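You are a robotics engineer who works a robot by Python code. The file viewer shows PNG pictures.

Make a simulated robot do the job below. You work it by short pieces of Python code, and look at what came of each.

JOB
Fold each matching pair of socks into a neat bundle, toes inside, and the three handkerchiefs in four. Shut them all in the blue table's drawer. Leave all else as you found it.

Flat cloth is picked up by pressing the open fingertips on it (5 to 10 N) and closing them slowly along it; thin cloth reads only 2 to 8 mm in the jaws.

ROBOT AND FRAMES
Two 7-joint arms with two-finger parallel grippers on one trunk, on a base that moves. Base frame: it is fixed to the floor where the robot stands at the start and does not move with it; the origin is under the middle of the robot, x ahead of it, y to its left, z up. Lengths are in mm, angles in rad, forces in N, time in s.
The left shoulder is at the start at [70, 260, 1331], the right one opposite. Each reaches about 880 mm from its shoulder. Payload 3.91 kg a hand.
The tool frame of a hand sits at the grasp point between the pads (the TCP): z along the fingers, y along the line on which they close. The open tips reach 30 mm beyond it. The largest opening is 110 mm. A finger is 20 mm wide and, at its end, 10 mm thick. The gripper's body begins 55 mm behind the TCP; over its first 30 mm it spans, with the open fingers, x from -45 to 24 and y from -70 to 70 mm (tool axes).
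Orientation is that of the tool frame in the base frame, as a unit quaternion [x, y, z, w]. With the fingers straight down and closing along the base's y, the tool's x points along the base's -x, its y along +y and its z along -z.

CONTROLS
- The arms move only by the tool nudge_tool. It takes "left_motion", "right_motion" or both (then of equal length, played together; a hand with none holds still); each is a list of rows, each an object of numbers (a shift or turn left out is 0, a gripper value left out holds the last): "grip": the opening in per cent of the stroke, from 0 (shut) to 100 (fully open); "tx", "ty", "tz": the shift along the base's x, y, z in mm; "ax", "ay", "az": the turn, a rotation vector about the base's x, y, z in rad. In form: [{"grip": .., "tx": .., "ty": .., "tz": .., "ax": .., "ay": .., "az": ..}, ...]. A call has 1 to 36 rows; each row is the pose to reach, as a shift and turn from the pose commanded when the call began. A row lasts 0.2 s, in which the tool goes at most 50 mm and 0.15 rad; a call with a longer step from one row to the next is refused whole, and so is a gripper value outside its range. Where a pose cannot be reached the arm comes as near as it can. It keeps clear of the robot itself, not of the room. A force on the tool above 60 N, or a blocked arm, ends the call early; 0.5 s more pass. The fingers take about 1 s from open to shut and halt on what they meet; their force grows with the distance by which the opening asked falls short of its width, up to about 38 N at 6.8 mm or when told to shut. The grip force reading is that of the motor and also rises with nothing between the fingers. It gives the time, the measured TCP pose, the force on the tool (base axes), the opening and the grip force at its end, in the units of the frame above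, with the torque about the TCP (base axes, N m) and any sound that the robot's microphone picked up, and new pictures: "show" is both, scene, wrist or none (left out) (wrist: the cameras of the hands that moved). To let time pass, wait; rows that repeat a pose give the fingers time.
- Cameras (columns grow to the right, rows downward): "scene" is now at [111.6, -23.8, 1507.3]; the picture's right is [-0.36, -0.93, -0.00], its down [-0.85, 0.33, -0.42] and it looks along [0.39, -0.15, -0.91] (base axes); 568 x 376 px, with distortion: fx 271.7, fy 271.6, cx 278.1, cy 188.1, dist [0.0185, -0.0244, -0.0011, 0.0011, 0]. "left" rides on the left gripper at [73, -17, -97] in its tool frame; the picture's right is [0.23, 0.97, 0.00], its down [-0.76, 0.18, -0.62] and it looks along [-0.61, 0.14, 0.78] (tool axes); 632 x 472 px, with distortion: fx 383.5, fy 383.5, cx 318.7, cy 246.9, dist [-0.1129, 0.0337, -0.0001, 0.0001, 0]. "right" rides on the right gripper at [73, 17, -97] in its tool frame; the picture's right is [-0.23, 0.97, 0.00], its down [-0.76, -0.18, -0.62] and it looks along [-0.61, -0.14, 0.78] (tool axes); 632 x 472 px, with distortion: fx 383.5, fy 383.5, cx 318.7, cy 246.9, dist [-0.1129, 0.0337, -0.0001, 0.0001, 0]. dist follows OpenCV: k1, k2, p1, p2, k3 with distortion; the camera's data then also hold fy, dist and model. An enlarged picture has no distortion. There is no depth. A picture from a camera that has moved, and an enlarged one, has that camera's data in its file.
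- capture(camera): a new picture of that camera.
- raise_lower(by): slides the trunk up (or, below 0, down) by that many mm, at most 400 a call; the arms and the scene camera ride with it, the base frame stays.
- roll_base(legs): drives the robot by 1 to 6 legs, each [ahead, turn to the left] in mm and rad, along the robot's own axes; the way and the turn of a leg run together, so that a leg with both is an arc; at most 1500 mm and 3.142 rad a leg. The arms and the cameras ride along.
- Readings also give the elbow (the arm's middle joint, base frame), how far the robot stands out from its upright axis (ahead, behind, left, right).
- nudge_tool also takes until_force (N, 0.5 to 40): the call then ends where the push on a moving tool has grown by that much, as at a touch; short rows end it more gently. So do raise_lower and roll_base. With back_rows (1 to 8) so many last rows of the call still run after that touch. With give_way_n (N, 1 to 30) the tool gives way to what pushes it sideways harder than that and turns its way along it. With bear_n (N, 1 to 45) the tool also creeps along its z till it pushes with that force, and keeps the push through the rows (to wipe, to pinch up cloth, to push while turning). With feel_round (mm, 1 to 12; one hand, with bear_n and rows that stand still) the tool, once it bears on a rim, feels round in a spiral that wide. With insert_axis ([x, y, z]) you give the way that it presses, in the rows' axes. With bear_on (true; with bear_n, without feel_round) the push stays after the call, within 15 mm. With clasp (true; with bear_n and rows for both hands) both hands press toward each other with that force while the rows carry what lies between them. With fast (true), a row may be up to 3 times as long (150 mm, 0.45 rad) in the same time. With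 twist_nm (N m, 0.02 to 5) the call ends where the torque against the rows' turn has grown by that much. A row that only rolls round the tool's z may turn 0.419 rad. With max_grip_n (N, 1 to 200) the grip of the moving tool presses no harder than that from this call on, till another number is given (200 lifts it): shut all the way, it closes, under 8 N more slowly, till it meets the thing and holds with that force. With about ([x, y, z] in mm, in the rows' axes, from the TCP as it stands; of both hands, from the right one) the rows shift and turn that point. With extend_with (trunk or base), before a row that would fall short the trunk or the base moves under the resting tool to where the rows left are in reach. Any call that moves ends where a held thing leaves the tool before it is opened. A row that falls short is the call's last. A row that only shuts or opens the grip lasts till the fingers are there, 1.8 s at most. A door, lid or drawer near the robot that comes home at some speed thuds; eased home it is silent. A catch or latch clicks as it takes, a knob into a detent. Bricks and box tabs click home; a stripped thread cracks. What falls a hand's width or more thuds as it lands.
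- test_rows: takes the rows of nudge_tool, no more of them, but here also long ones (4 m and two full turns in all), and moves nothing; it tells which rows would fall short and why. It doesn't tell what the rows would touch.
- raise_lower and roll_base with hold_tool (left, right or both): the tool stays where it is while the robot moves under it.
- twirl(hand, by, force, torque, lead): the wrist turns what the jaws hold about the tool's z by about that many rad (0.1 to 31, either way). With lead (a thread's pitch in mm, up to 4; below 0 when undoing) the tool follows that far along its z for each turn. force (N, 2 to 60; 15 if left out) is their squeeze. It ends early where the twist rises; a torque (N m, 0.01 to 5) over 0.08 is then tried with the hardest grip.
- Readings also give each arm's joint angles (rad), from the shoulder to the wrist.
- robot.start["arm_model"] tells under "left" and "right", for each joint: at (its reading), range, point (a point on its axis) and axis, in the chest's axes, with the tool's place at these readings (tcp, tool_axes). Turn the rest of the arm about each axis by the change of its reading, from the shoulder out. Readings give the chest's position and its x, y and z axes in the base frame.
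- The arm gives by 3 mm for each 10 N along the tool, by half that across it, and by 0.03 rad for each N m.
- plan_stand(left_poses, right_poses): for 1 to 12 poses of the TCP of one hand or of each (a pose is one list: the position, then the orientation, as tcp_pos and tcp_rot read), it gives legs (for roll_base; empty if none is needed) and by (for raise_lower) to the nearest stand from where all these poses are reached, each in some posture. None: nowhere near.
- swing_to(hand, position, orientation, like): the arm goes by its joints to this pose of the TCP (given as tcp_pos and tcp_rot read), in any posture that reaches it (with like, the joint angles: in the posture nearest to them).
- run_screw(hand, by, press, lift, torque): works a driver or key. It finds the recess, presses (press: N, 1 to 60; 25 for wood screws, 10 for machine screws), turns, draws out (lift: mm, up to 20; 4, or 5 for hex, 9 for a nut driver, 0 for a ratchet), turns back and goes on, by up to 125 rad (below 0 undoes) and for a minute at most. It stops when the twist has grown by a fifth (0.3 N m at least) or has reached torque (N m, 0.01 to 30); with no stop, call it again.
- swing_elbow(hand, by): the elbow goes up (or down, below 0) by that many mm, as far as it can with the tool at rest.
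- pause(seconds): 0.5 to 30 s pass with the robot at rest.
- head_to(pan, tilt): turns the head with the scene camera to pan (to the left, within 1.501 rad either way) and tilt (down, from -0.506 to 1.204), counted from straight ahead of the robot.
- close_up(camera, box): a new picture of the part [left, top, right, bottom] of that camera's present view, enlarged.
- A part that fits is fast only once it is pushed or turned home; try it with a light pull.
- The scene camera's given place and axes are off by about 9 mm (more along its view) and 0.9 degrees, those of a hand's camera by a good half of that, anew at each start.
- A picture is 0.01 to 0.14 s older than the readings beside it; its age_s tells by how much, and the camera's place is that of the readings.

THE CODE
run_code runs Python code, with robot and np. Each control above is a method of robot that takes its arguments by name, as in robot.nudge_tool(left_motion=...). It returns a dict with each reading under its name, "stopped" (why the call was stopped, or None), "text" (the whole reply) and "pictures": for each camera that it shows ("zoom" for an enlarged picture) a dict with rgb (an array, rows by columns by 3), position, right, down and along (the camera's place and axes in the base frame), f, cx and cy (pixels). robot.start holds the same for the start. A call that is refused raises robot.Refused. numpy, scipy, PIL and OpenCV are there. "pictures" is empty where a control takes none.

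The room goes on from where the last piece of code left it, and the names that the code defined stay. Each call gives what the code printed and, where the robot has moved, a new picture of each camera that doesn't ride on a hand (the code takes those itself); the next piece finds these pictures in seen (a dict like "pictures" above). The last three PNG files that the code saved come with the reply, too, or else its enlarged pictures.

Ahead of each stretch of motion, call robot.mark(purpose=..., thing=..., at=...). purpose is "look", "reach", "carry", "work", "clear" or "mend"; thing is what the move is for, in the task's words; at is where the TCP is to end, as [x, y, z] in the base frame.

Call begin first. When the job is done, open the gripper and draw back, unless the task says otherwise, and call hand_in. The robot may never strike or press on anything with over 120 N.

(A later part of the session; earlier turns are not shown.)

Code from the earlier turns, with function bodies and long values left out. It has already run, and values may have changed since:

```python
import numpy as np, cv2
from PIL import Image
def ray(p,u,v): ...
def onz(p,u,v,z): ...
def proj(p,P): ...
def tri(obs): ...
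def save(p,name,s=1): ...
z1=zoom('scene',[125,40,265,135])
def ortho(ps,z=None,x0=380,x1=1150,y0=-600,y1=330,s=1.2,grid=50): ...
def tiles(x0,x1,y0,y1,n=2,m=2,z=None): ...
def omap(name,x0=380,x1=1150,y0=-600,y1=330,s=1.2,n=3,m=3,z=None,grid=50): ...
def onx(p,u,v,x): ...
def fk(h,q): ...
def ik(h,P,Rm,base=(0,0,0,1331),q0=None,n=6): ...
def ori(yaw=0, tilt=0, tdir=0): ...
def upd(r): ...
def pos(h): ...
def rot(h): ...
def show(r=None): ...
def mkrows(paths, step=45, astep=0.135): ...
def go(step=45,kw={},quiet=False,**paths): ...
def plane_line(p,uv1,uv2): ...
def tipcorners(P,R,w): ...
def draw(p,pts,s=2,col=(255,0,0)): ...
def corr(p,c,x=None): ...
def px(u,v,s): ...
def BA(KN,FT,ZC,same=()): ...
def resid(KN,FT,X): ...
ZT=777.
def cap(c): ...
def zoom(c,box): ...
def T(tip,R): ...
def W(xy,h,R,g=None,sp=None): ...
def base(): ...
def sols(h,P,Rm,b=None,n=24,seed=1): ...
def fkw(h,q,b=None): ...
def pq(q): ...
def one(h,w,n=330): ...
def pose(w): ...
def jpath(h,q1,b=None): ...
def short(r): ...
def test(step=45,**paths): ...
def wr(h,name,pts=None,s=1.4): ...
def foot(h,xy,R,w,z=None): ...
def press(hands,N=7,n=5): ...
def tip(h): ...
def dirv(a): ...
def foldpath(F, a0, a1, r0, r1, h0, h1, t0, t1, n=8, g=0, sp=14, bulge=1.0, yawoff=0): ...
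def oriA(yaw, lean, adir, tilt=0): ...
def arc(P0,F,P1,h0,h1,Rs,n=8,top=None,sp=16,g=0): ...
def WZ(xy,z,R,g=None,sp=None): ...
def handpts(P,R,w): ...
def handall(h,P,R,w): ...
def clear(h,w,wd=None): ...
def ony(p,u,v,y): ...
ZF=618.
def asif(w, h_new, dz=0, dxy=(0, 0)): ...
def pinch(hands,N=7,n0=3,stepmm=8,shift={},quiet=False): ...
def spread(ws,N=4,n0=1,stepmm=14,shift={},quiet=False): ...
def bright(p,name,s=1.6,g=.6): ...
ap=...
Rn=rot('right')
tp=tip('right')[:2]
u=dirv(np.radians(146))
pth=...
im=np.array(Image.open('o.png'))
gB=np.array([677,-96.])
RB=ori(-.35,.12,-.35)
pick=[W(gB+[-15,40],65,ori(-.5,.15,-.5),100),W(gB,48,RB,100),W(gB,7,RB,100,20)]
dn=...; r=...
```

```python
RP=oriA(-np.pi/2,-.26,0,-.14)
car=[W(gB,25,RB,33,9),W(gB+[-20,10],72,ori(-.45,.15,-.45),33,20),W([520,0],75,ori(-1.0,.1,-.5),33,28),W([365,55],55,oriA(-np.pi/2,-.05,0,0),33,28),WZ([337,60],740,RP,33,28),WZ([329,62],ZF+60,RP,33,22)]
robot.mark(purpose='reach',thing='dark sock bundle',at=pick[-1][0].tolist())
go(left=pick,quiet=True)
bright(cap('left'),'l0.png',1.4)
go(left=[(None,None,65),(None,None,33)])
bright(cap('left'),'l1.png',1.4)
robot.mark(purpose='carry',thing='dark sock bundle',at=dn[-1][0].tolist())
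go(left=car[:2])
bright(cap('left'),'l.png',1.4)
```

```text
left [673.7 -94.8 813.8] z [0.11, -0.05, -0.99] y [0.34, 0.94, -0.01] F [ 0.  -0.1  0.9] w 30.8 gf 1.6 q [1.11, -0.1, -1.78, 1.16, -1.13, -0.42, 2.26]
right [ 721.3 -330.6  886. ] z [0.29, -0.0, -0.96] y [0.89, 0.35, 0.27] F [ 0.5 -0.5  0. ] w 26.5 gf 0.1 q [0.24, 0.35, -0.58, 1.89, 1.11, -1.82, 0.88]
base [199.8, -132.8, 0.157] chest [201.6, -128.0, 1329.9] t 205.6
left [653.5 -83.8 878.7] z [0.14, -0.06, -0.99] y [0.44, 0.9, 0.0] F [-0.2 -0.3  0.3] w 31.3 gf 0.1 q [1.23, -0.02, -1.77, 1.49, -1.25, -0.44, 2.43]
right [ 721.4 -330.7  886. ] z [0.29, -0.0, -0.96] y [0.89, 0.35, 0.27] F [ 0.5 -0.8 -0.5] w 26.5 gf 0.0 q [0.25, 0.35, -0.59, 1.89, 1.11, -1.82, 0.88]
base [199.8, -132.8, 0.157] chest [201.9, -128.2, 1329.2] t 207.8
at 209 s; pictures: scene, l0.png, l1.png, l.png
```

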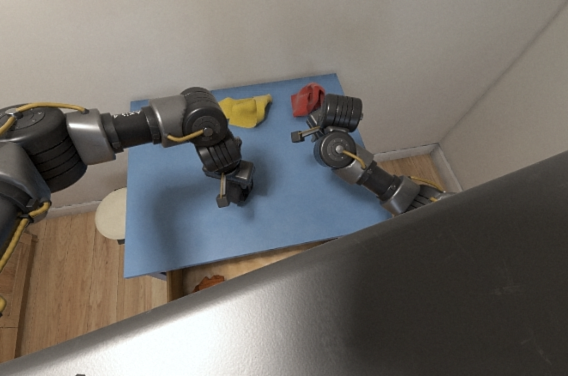

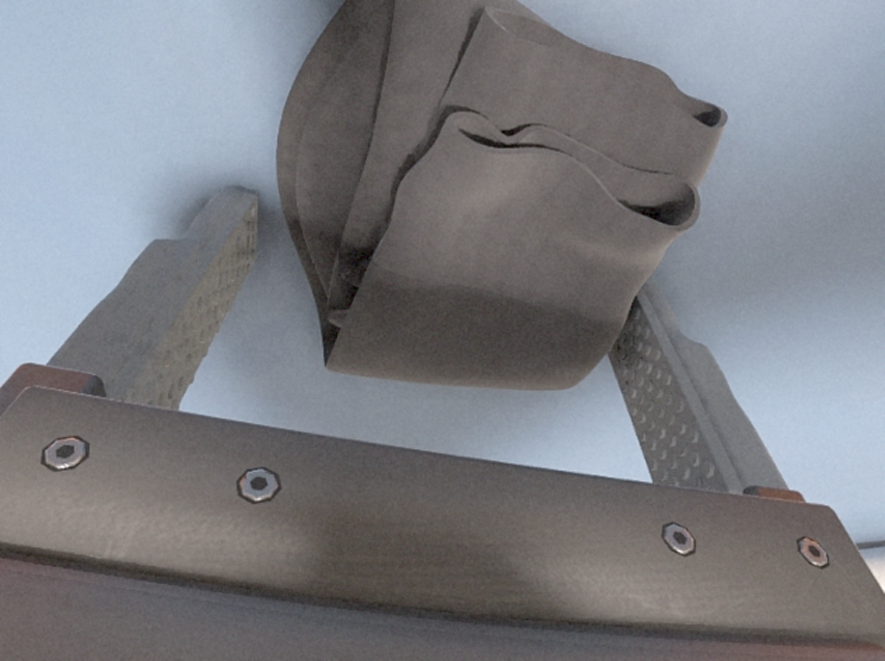

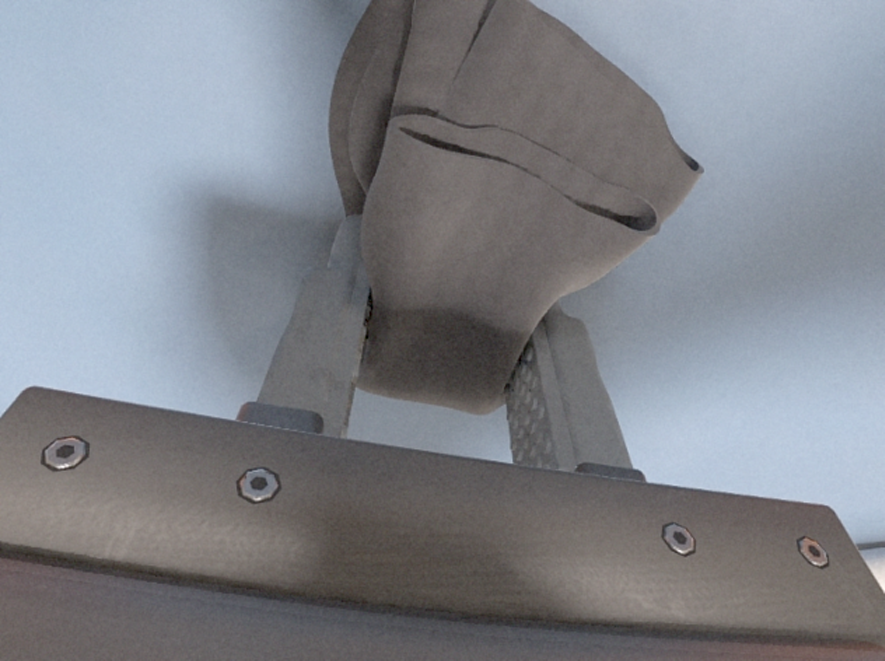

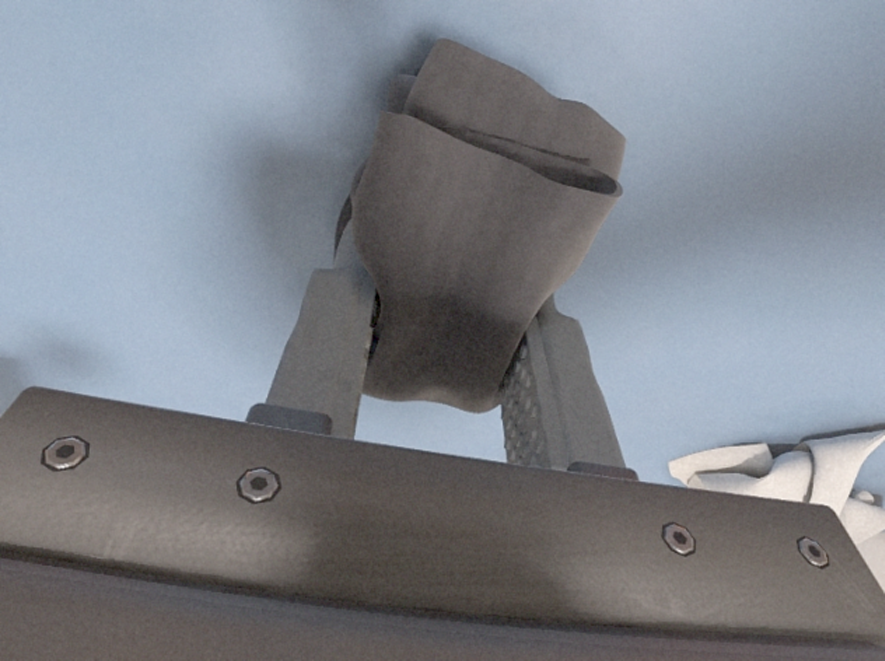

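```python
zq=zoom('scene',[190,150,280,220]);bright(zq,'s.png',1.5,.5)
bright(cap('right'),'r.png',1.2)
```

```text
at 209 s; pictures: s.png, r.png
```

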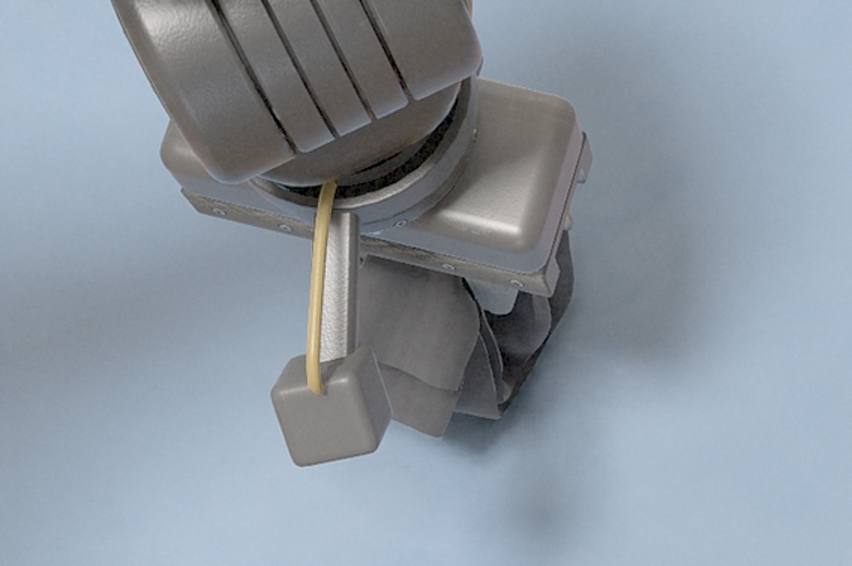

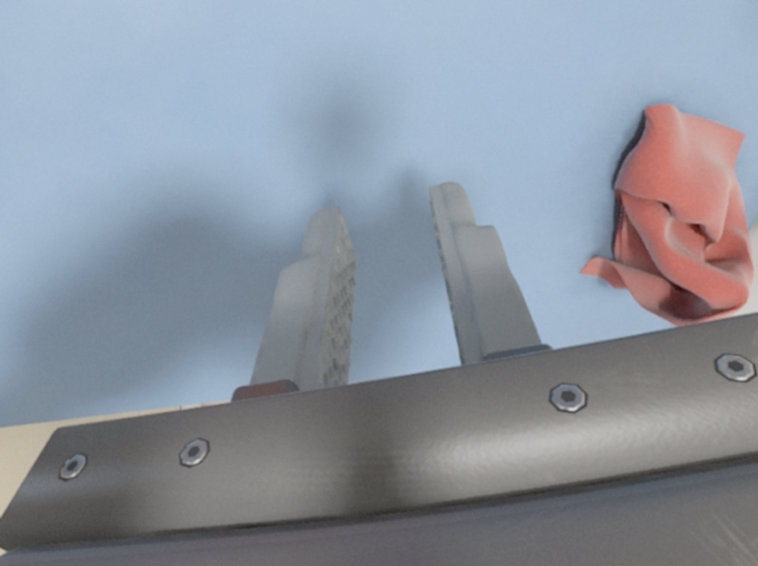

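```python
car2=[(None,None,25),W([520,0],80,ori(-1.0,.1,-.5),25,28),W([365,65],60,oriA(-np.pi/2,-.05,0,0),25,28),WZ([337,76],745,RP,25,28),WZ([329,78],ZF+72,RP,25,22)]
r=test(left=car2);print([clear('left',w,25) for w in car2[-2:]])
if 'every row' in r['text']: go(left=car2)
bright(cap('left'),'l.png',1.4)
```

```text
20 rows: every row is in reach
[{'top': 59, 'front': 47, 'lside': 55, 'rside': 420, 'floor': 120}, {'top': 52, 'front': 36, 'lside': 53, 'rside': 412, 'floor': 65}]
left [336.2  74.2 718.1] z [-0.25, 0.14, -0.96] y [0.97, 0.0, -0.26] F [ 0.2 -0.5 -0.1] w 24.7 gf 0.1 q [0.85, 0.23, -2.2, 1.78, -1.14, -0.61, 1.48]
right [ 721.1 -330.3  886.2] z [0.29, -0.0, -0.96] y [0.89, 0.35, 0.27] F [ 0.3 -0.5  0.1] w 26.5 gf 0.0 q [0.24, 0.35, -0.58, 1.89, 1.11, -1.81, 0.87]
base [199.8, -132.8, 0.157] chest [201.5, -127.6, 1330.5] t 213.5
at 215 s; pictures: scene, l.png
```

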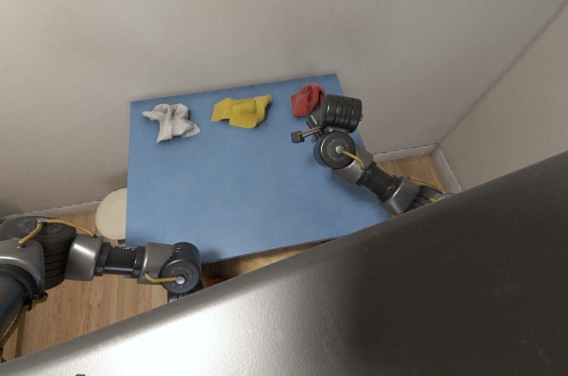

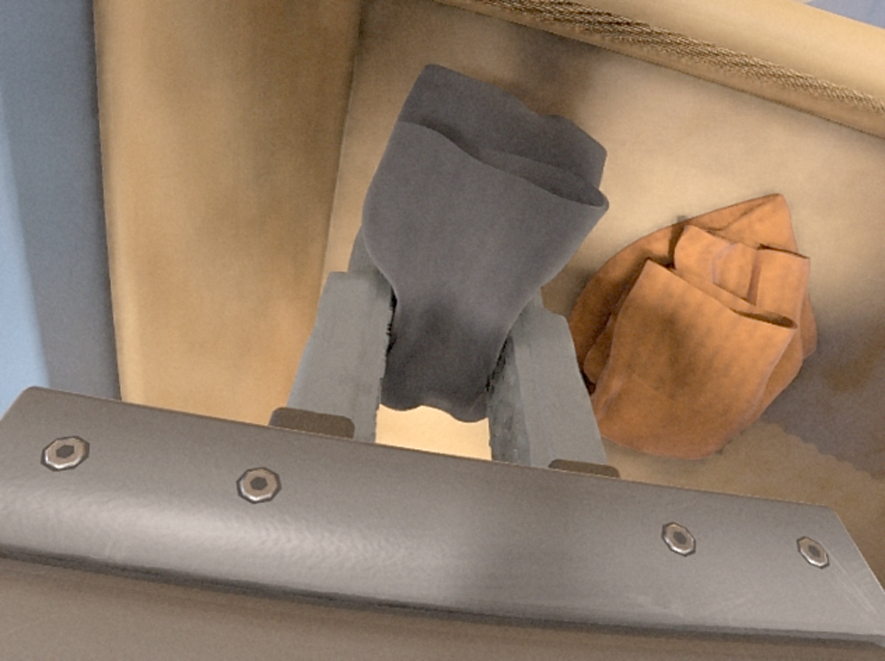

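```python
dn=[WZ([328,73],665,RP,25,12),WZ([327,60],643,RP,25,12),WZ([326,46],629,RP,25,10)]
print([clear('left',w,25) for w in dn],clear('left',WZ([326,46],633,RP),64))
go(left=dn,kw=dict(until_force=3));print(tip('left'))
bright(cap('left'),'l.png',1.4)
```

```text
[{'top': 49, 'front': 15, 'lside': 39, 'rside': 404, 'floor': 40}, {'top': 50, 'front': 11, 'lside': 18, 'rside': 388, 'floor': 18}, {'top': 52, 'front': 10, 'lside': 18, 'rside': 372, 'floor': 4}] {'top': 52, 'front': 10, 'lside': 19, 'rside': 372, 'floor': 3}
left [333.7  41.5 658.3] z [-0.25, 0.14, -0.96] y [0.97, 0.0, -0.25] F [ 0.2 -0.2  0.7] w 24.7 gf 0.1 q [0.72, 0.14, -2.18, 1.5, -1.03, -0.59, 1.3]
right [ 721.2 -330.5  886.1] z [0.29, -0.0, -0.96] y [0.89, 0.35, 0.27] F [ 0.4 -0.6  0. ] w 26.5 gf 0.0 q [0.24, 0.35, -0.58, 1.89, 1.11, -1.81, 0.87]
base [199.8, -132.8, 0.157] chest [201.6, -127.9, 1330.3] t 218.0
[326.2  45.7 629.6]
at 218 s; pictures: scene, l.png
```

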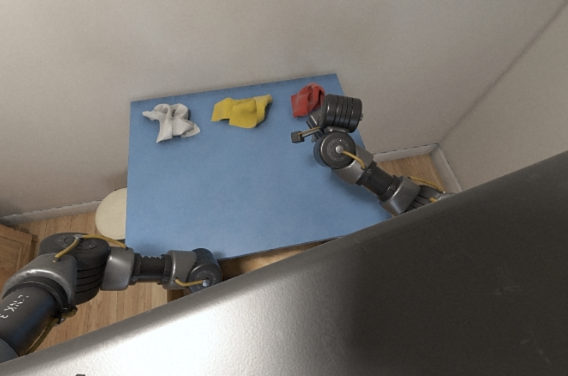

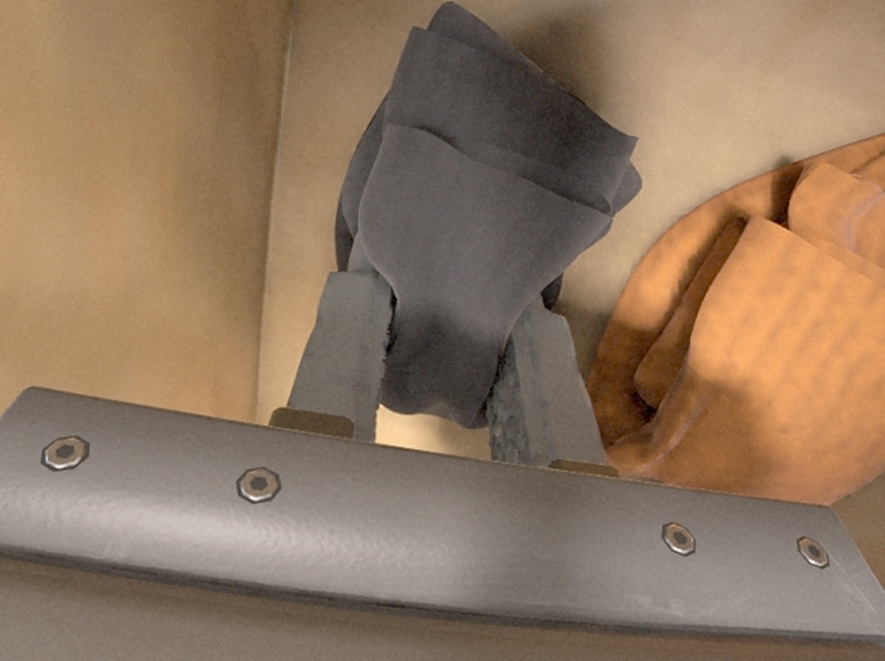

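```python
robot.mark(purpose='clear',thing='dark sock bundle',at=[360,45,790])
go(left=[WZ([325,45],633,RP,45),WZ([325,45],637,RP,60),WZ([332,44],690,RP,60,18),WZ([355,45],755,oriA(-np.pi/2,-.1,0,-.1),60,28)])
Lq=cap('left');bright(Lq,'l.png',1.6)
T4=omap('o.png',850,1090,-470,220,s=1.9,n=1,m=3,z=ZT+12)
```

```text
left [358.   41.6 784.7] z [-0.1, 0.1, -0.99] y [1.0, -0.0, -0.1] F [ 0.1 -0.6  0. ] w 59.7 gf 0.1 q [0.97, 0.1, -2.23, 2.04, -1.31, -0.72, 1.9]
right [ 721.2 -330.5  886.2] z [0.29, -0.0, -0.96] y [0.89, 0.35, 0.27] F [ 0.4 -0.5 -0.3] w 26.5 gf 0.1 q [0.24, 0.34, -0.58, 1.89, 1.11, -1.81, 0.87]
base [199.8, -132.8, 0.157] chest [201.6, -127.9, 1330.6] t 220.0
at 220 s; pictures: scene, l.png, o.png
```

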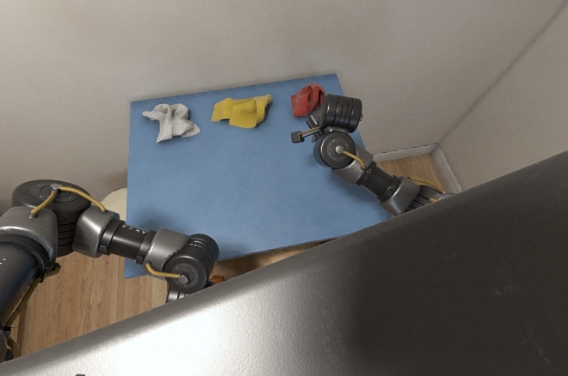

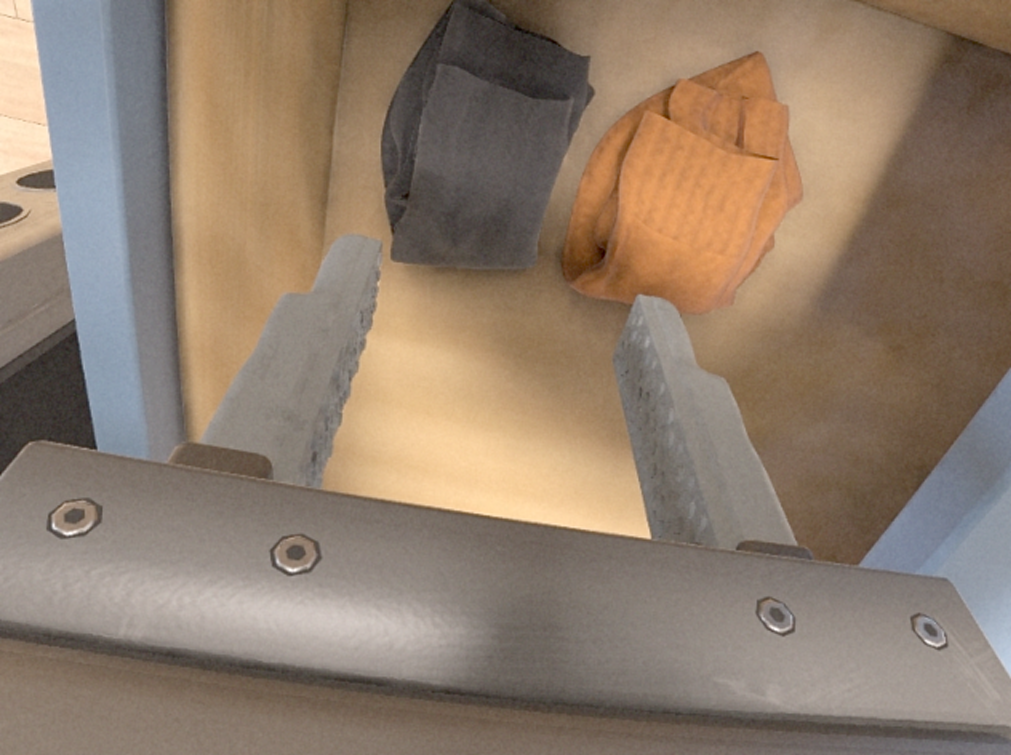

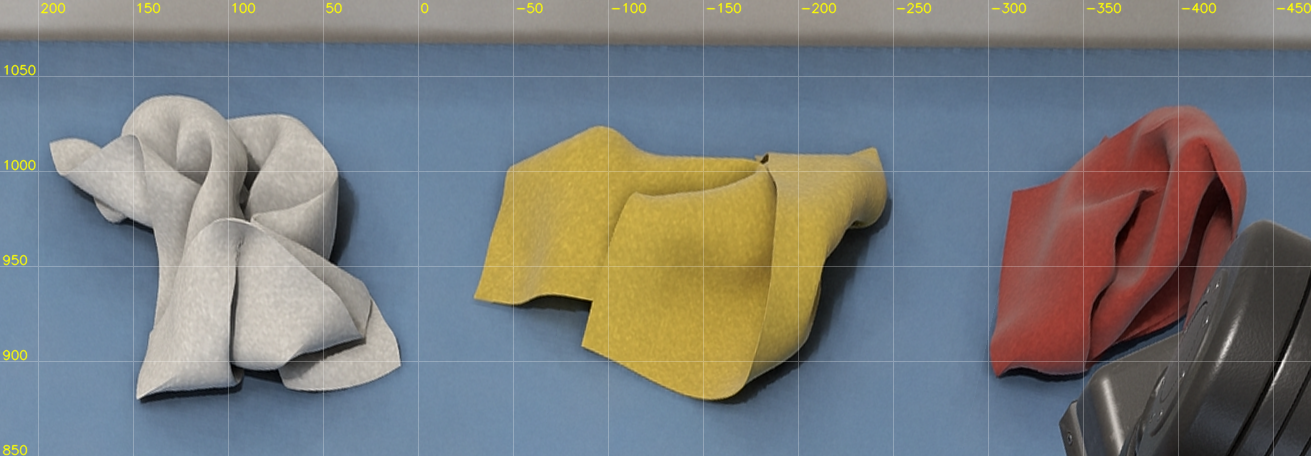

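```python
zy=zoom('scene',[205,85,280,135]);save(zy,'y.png',2)
zw=zoom('scene',[135,95,210,145]);save(zw,'w.png',2)
zr_=zoom('right',[450,60,632,290]);save(zr_,'r.png',2)
```

```text
at 220 s; pictures: y.png, w.png, r.png
```

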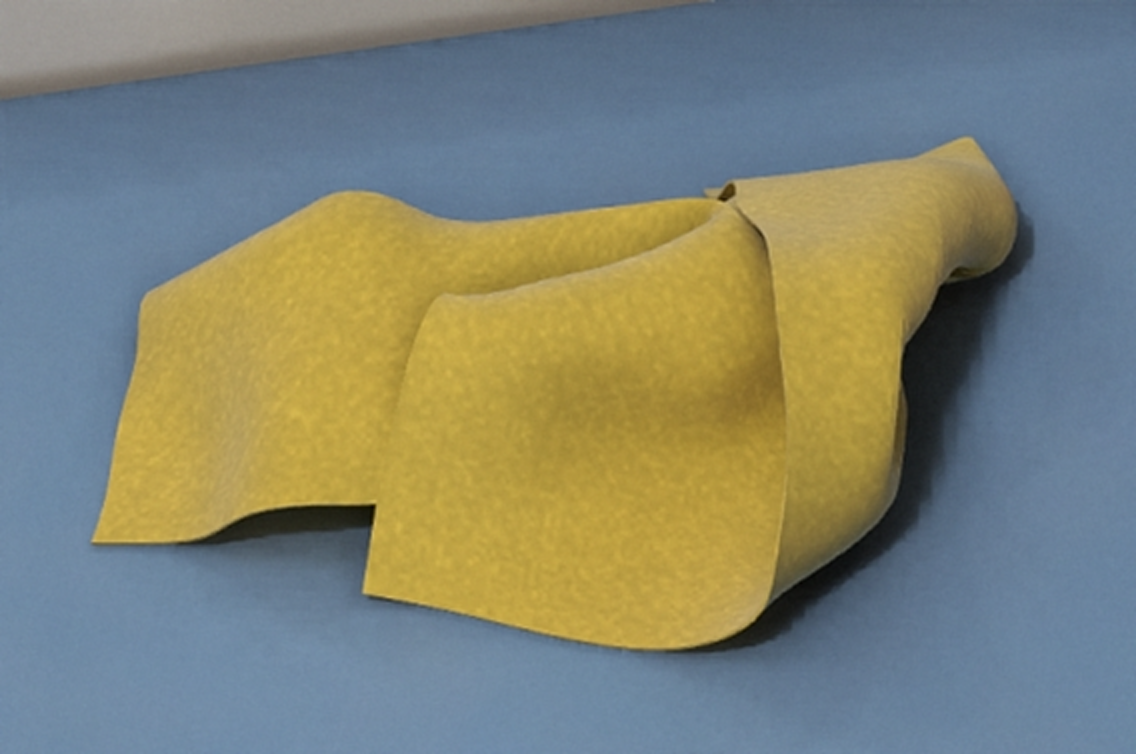

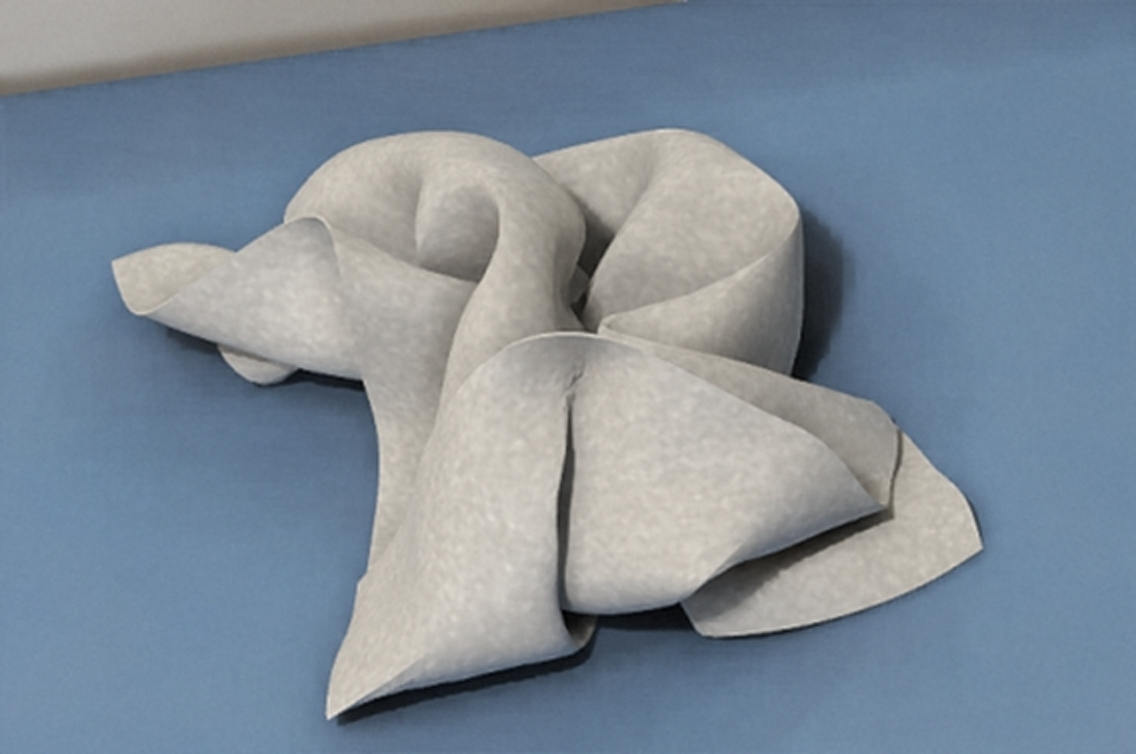

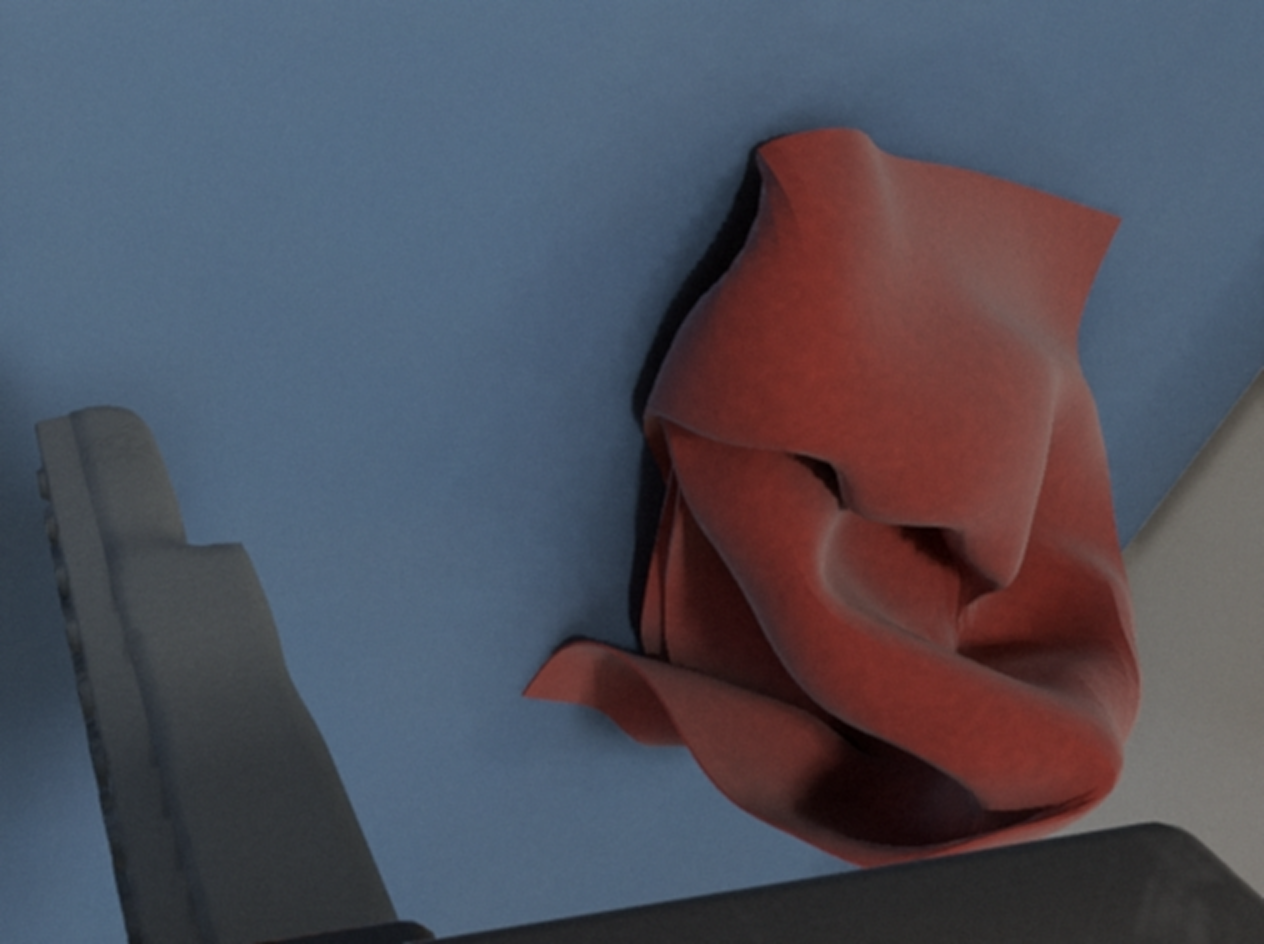

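```python
B=onz(zy,*px(363,594,2),782);A=onz(zy,*px(93,543,2),782)
e1=onz(zy,*px(480,617,2),782)-B;e2=onz(zy,*px(378,500,2),787)-B
print(A,B,np.degrees(np.arctan2(e1[1],e1[0])),np.degrees(np.arctan2(e2[1],e2[0])))
def cornerpose(c,bis,tilt,yaw=None,d=23):
    # c corner, bis azimuth into the cloth; returns the tip's xy and the rotation
    yaw=bis+np.pi/2 if yaw is None else yaw
    R=ori(yaw,tilt,yaw);xy=np.array(c[:2])+dirv(bis)*d+dirv(yaw)*7*np.sign(tilt)*min(1,abs(tilt)/.25)
    return xy,R
bisB=np.radians(-63)
for tl_ in (.4,.5,.6):
    gB,RB=cornerpose(B,bisB,tl_)
    pr_=[W([800,-230],80,ori(-.3,.45,.2),26),W(gB-dirv(.5)*15,45,RB,26),W(gB,22,RB,26,25),W(gB,7,RB,26)]
    test(right=pr_)
```

```text
[939.3 -28.6 782. ] [913.6 -85.6 782. ] -114.72612659185745 -17.718824866657517
16 rows: every row is in reach
16 rows: every row is in reach
16 rows: every row is in reach
at 220 s; pictures: scene
```

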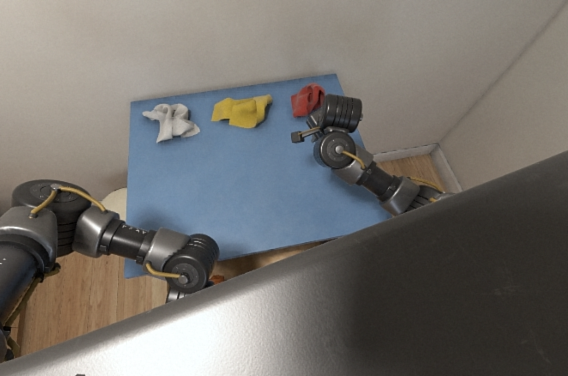

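```python
gB,RB=cornerpose(B,np.radians(-74),.4,yaw=np.radians(22),d=22)
pr_=[W([760,-290],85,ori(-.8,.35,.1),26),W([830,-200],80,ori(-.2,.45,.2),26),W(gB-dirv(.5)*15,45,RB,26),W(gB,24,RB,26,25)]
pl_=[WZ([380,60],840,ori(-np.pi/2,.05,0),40),W([560,130],85,ori(-.8,.25,-.3),26),W([680,150],85,ori(-.2,.4,-.1),26),W([720,150],85,ori(0,.45,0),26)]
r=test(left=pl_,right=pr_)
robot.mark(purpose='reach',thing='yellow handkerchief: corner',at=W(gB,5,RB)[0].tolist())
if 'every row' in r['text']: go(left=pl_,right=pr_)
def foot2(xy,R,w,z=782):
    return np.array([np.r_[xy,z]+R[:,1]*s*w/2+np.r_[R[:2,0],0]*k for s in(-1,1) for k in(-10,10)])
Rq=wr('right','r.png',foot2(gB,RB,26))
```

```text
17 rows: every row is in reach
left [707.  150.1 889.1] z [0.43, -0.0, -0.9] y [-0.0, 1.0, -0.0] F [ 0.  -0.1  0.2] w 25.7 gf 0.1 q [1.3, 0.55, -1.89, 1.76, -0.86, -0.68, 2.45]
right [ 916.  -107.6  828.8] z [0.36, 0.15, -0.92] y [-0.38, 0.93, 0.0] F [ 0.  -0.5 -0.2] w 26.5 gf 0.0 q [0.75, -0.23, -0.09, 0.65, 0.17, -1.02, -0.19]
base [199.8, -132.8, 0.157] chest [201.9, -127.4, 1329.9] t 223.9
at 224 s; pictures: scene, r.png
```

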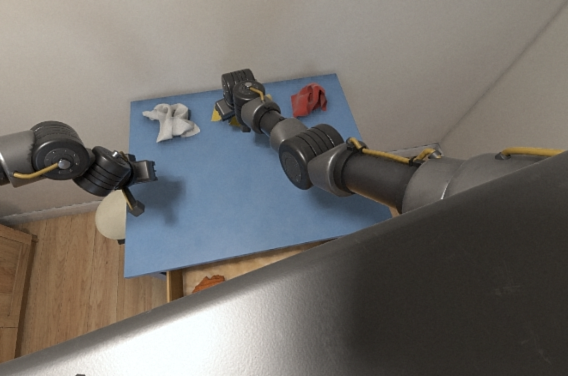

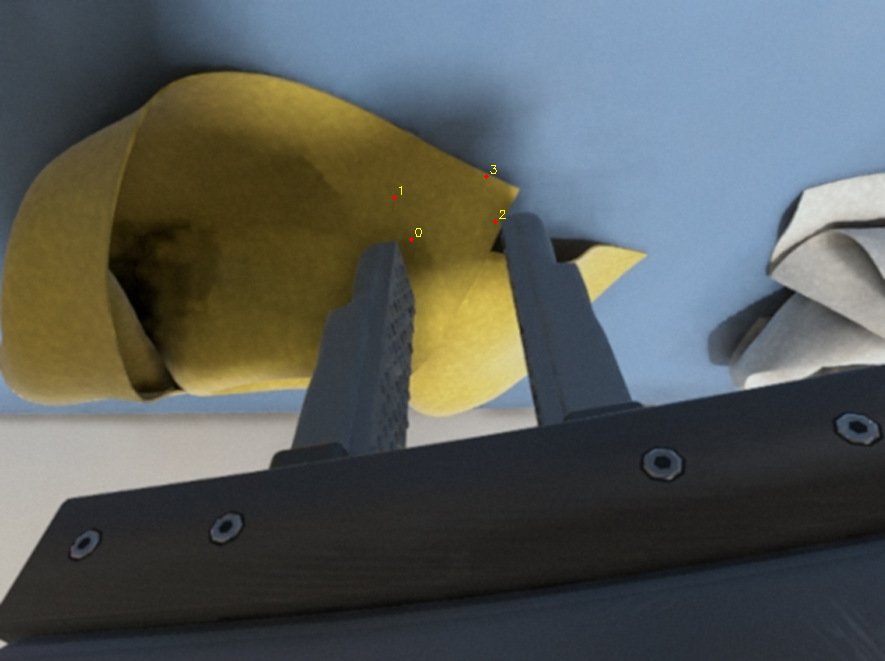

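```python
print('B',tri([(zy,*px(363,594,2)),(Rq,*px(519,189,1.4))]))
print('A',tri([(zy,*px(93,543,2)),(Rq,*px(647,254,1.4))]))
print('B0',tri([(corr(z1,'scene'),*px(747,323,2)),(Rq,*px(519,189,1.4))]))
print('cross',onz(zy,*px(376,504,2),790),onz(Rq,*px(491,251,1.4),790))
save(ortho([Rq],785,860,1010,-200,-10,s=4,grid=25),'o.png')
```

```text
B (array([913.9, -85.8, 783.3]), [1.0, 1.0])
A (array([943.4, -28.4, 778.8]), [1.1, 1.1])
B0 (array([916.1, -85.2, 781.5]), [0.6, 0.6])
cross [931.1 -91.9 790. ] [934.2 -90.  790. ]
at 224 s; pictures: o.png
```

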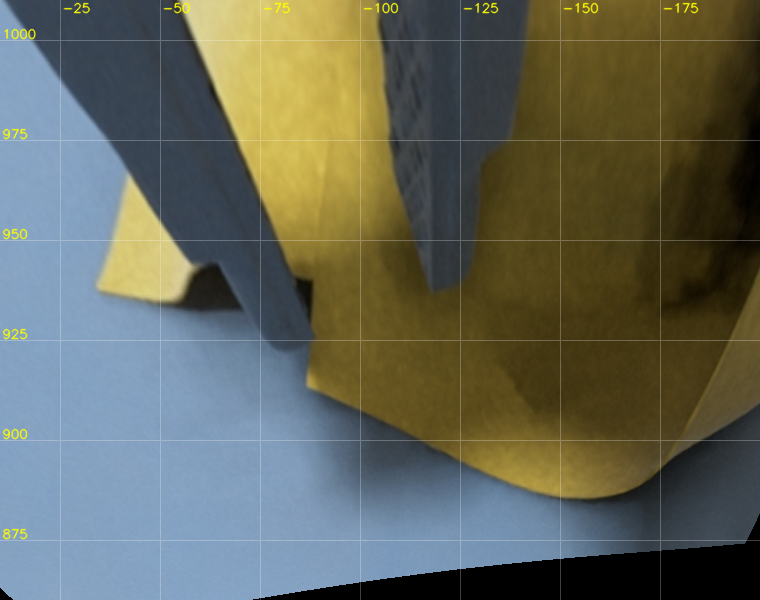

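```python
RB=ori(.05,.47,.05);gB=np.array([913+9,-108.5])
pr_=[W(gB-dirv(.05)*2,10.5,RB,None,10)]
r=test(right=pr_+[W(gB,5,RB)])
if 'every row' in r['text']:
    go(right=pr_,quiet=True)
    pinch(['right'],N=7)
    wr('right','r0.png')
    robot.mark(purpose='work',thing='yellow handkerchief: spread it out',at=[850,-160,890])
    tp=tip('right')[:2]
    go(right=[W(tp,25,RB,0,10),W(tp+[-35,-30],70,RB,0,20)])
    wr('right','r.png')
    zq=zoom('scene',[170,70,310,165]);save(zq,'s.png',1.8)
```

```text
4 rows: every row is in reach
left [706.  149.7 889.5] z [0.43, 0.0, -0.9] y [0.0, 1.0, 0.0] F [-0.2 -0.2  0.3] w 25.7 gf 0.1 q [1.3, 0.55, -1.89, 1.76, -0.86, -0.68, 2.45]
right [ 909.8 -109.8  813. ] z [0.46, 0.03, -0.89] y [-0.05, 1.0, 0.0] F [-0.1 -1.   8.2] w 2.0 gf 12.8 q [0.73, -0.28, -0.16, 0.58, 0.41, -0.85, 0.01]
base [199.8, -132.8, 0.157] chest [200.3, -127.8, 1330.0] t 232.8
right tip [ 923.6 -109.   786.3] w 2.0
left [706.8 149.6 889. ] z [0.43, 0.0, -0.9] y [0.0, 1.0, 0.0] F [-0.2 -0.2 -0.1] w 25.7 gf 0.0 q [1.3, 0.55, -1.89, 1.76, -0.86, -0.68, 2.45]
right [ 874.  -140.5  868.6] z [0.45, 0.02, -0.89] y [-0.05, 1.0, -0.0] F [ 0.8 -0.4 -0.1] w 2.0 gf 12.6 q [0.54, -0.18, -0.36, 1.14, 0.59, -1.24, -0.1]
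base [199.8, -132.8, 0.157] chest [201.7, -127.9, 1330.5] t 234.5
at 235 s; pictures: scene, r0.png, r.png, s.png
```

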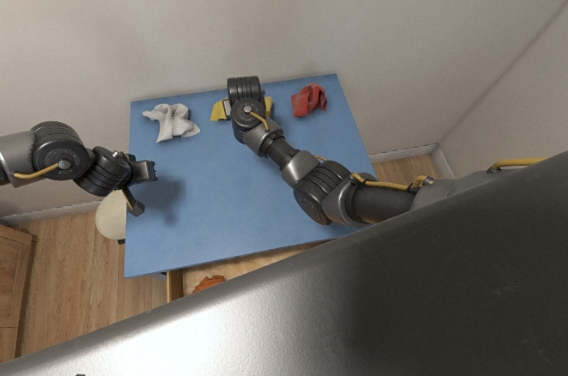

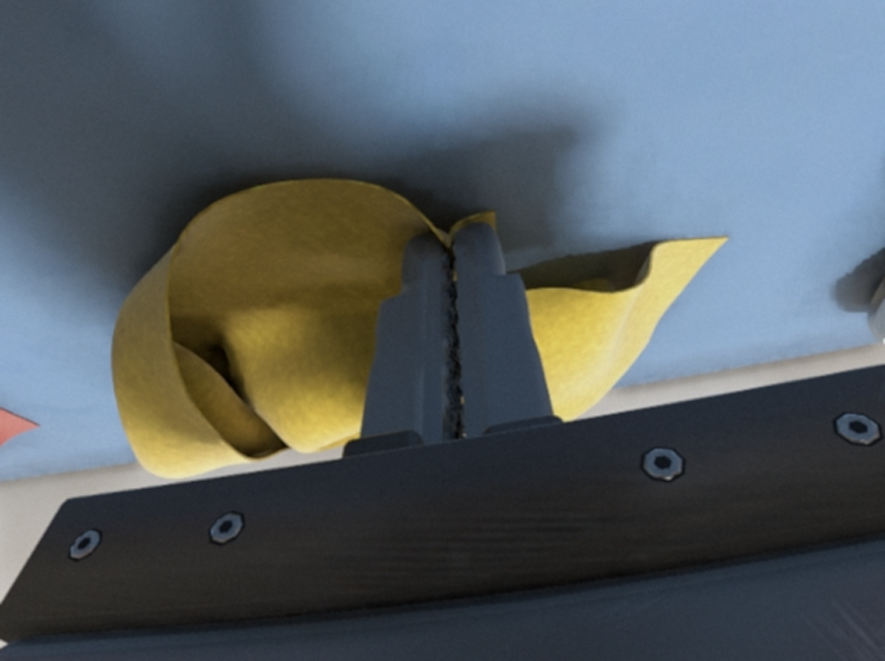

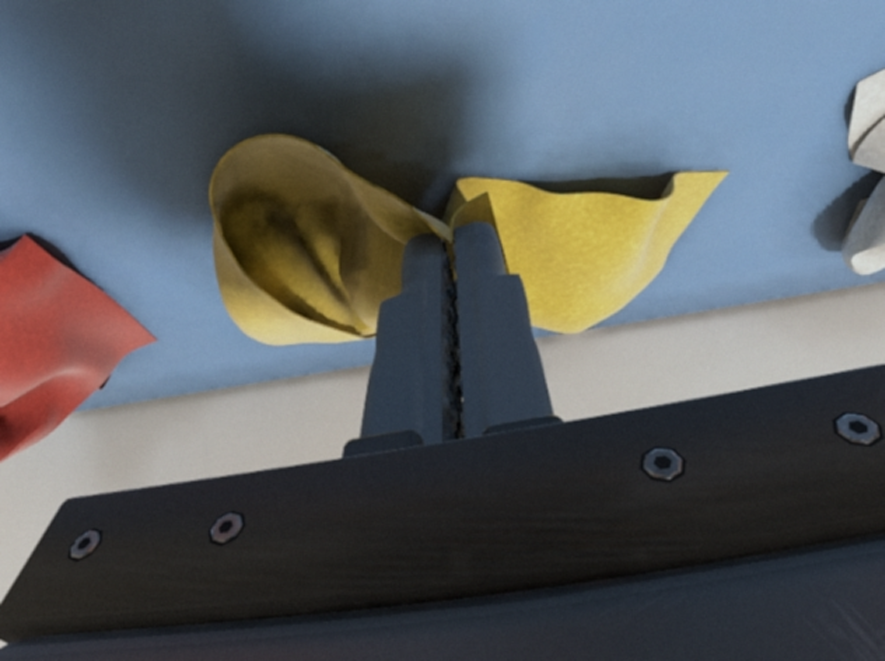

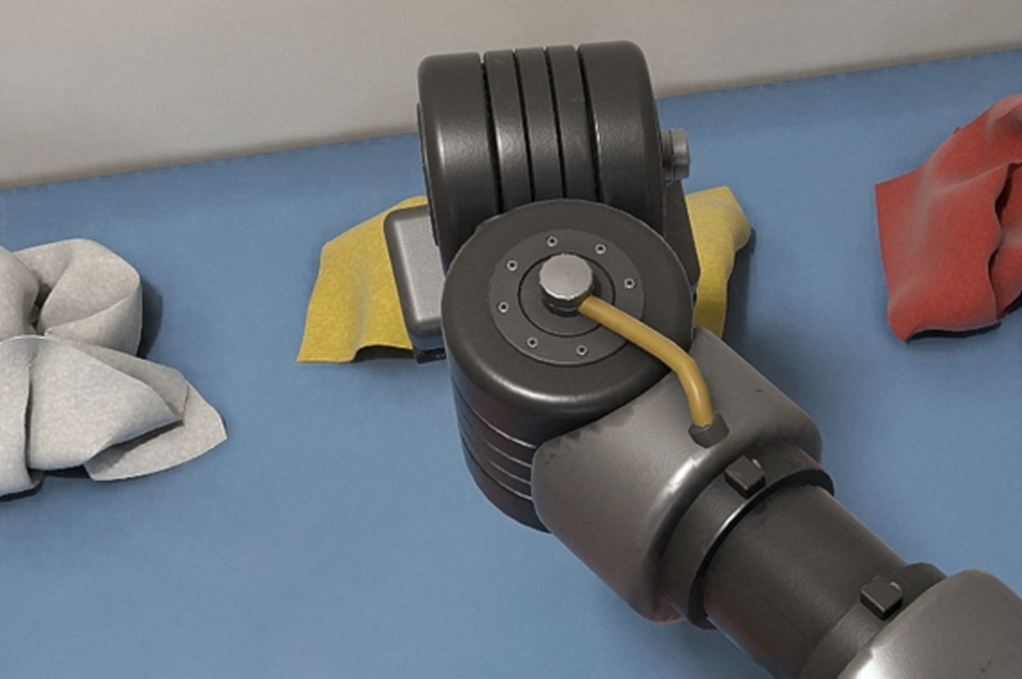

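```python
pr_=[W([830,-200],85,ori(.35,.42,.2),0,22),W([770,-250],85,ori(.6,.35,.3),0,22)]
r=test(right=pr_)
if 'every row' in r['text']: go(right=pr_)
wr('right','r.png');wr('left','l.png')
zq=zoom('scene',[170,70,350,190]);save(zq,'s.png',1.8)
```

```text
8 rows: every row is in reach
left [706.9 149.8 888.8] z [0.43, 0.0, -0.9] y [0.0, 1.0, 0.0] F [-0.5 -0.1  0.3] w 25.7 gf 0.0 q [1.3, 0.55, -1.89, 1.76, -0.86, -0.68, 2.45]
right [ 760.2 -252.8  890.3] z [0.33, 0.1, -0.94] y [-0.55, 0.83, -0.11] F [ 0.7 -0.2 -0.4] w 2.0 gf 12.4 q [0.21, 0.02, -0.22, 1.8, 0.35, -1.66, -0.57]
base [199.8, -132.8, 0.157] chest [201.7, -127.6, 1330.5] t 237.0
at 237 s; pictures: scene, r.png, l.png, s.png
```

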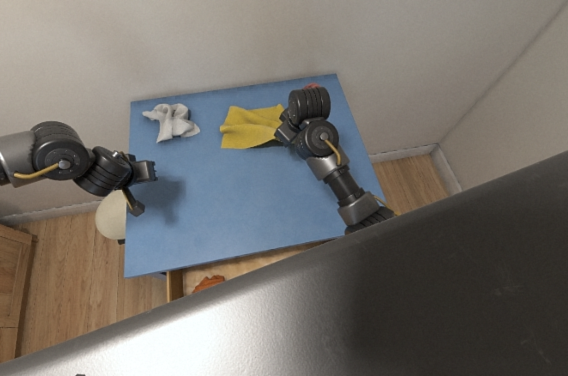

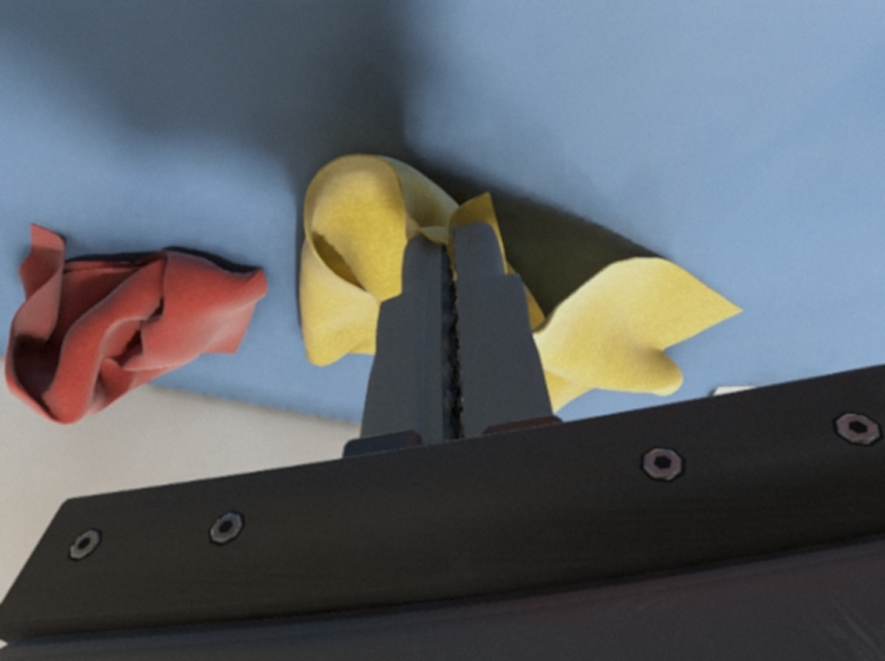

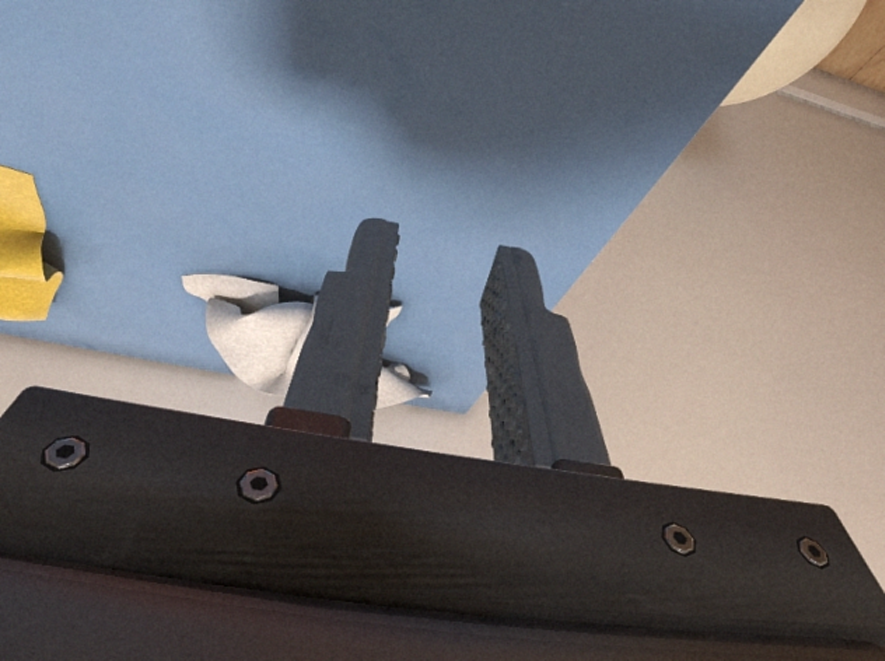

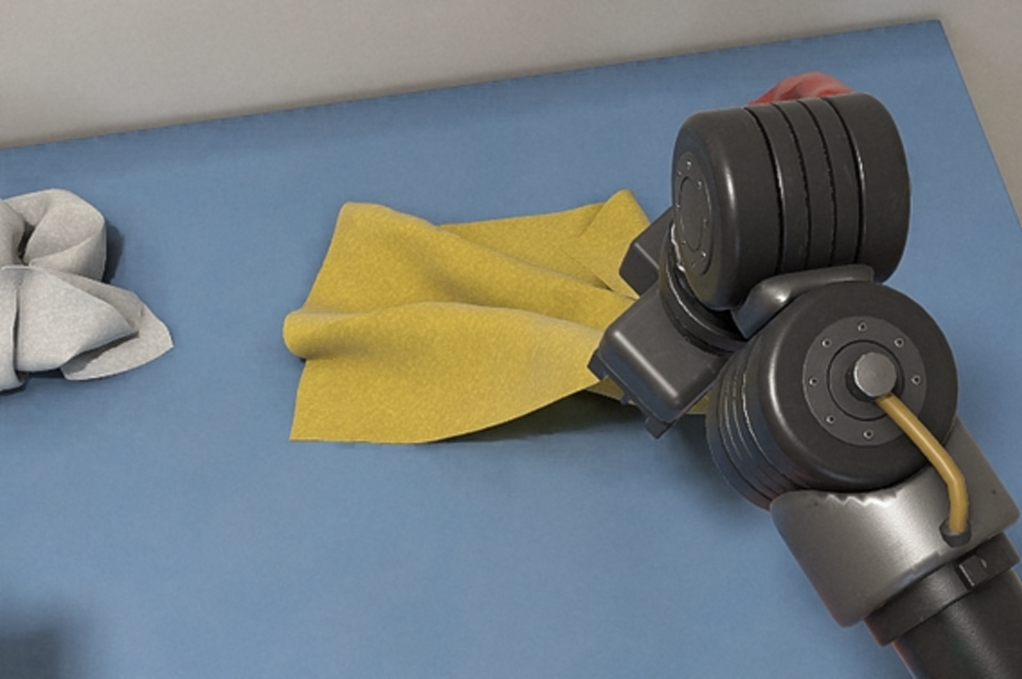

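```python
A=onz(zq,*px(290,439,1.8),781);eAD=onz(zq,*px(304,363,1.8),783)-A;eAB=onz(zq,*px(410,442,1.8),781)-A
aAD=np.arctan2(eAD[1],eAD[0]);aAB=np.arctan2(eAB[1],eAB[0]);print(A,np.degrees([aAD,aAB]),np.linalg.norm(tip('right')-A))
gA=A[:2]+dirv(aAD)*18+dirv(aAB)*16;yA=aAD-np.pi/2
RA=ori(yA,.3,yA)
for hn,dz in ((0,0),(0,-30),(0,-50),(-.05,-30)):
    print(hn,dz,end=' ');test(left=[asif(w,hn,dz) for w in [W([800,10],60,ori(-1.0,.35,-.6),26),W(gA,24,RA,26),W(gA,3,RA,26)]])
```

```text
[827.2 -48.7 781. ] [ -15.8 -102.9] 224.29618716301076
0 0 15 rows: left hand would fall short: row 15 (row 15: joint 3 at its end; short by 22.0 mm and 0.0 rad; the last pose is in reach with the trunk moved by -150.0 mm; )
0 -30 15 rows: every row is in reach
0 -50 15 rows: every row is in reach
-0.05 -30 14 rows: every row is in reach
at 237 s; pictures: scene
```

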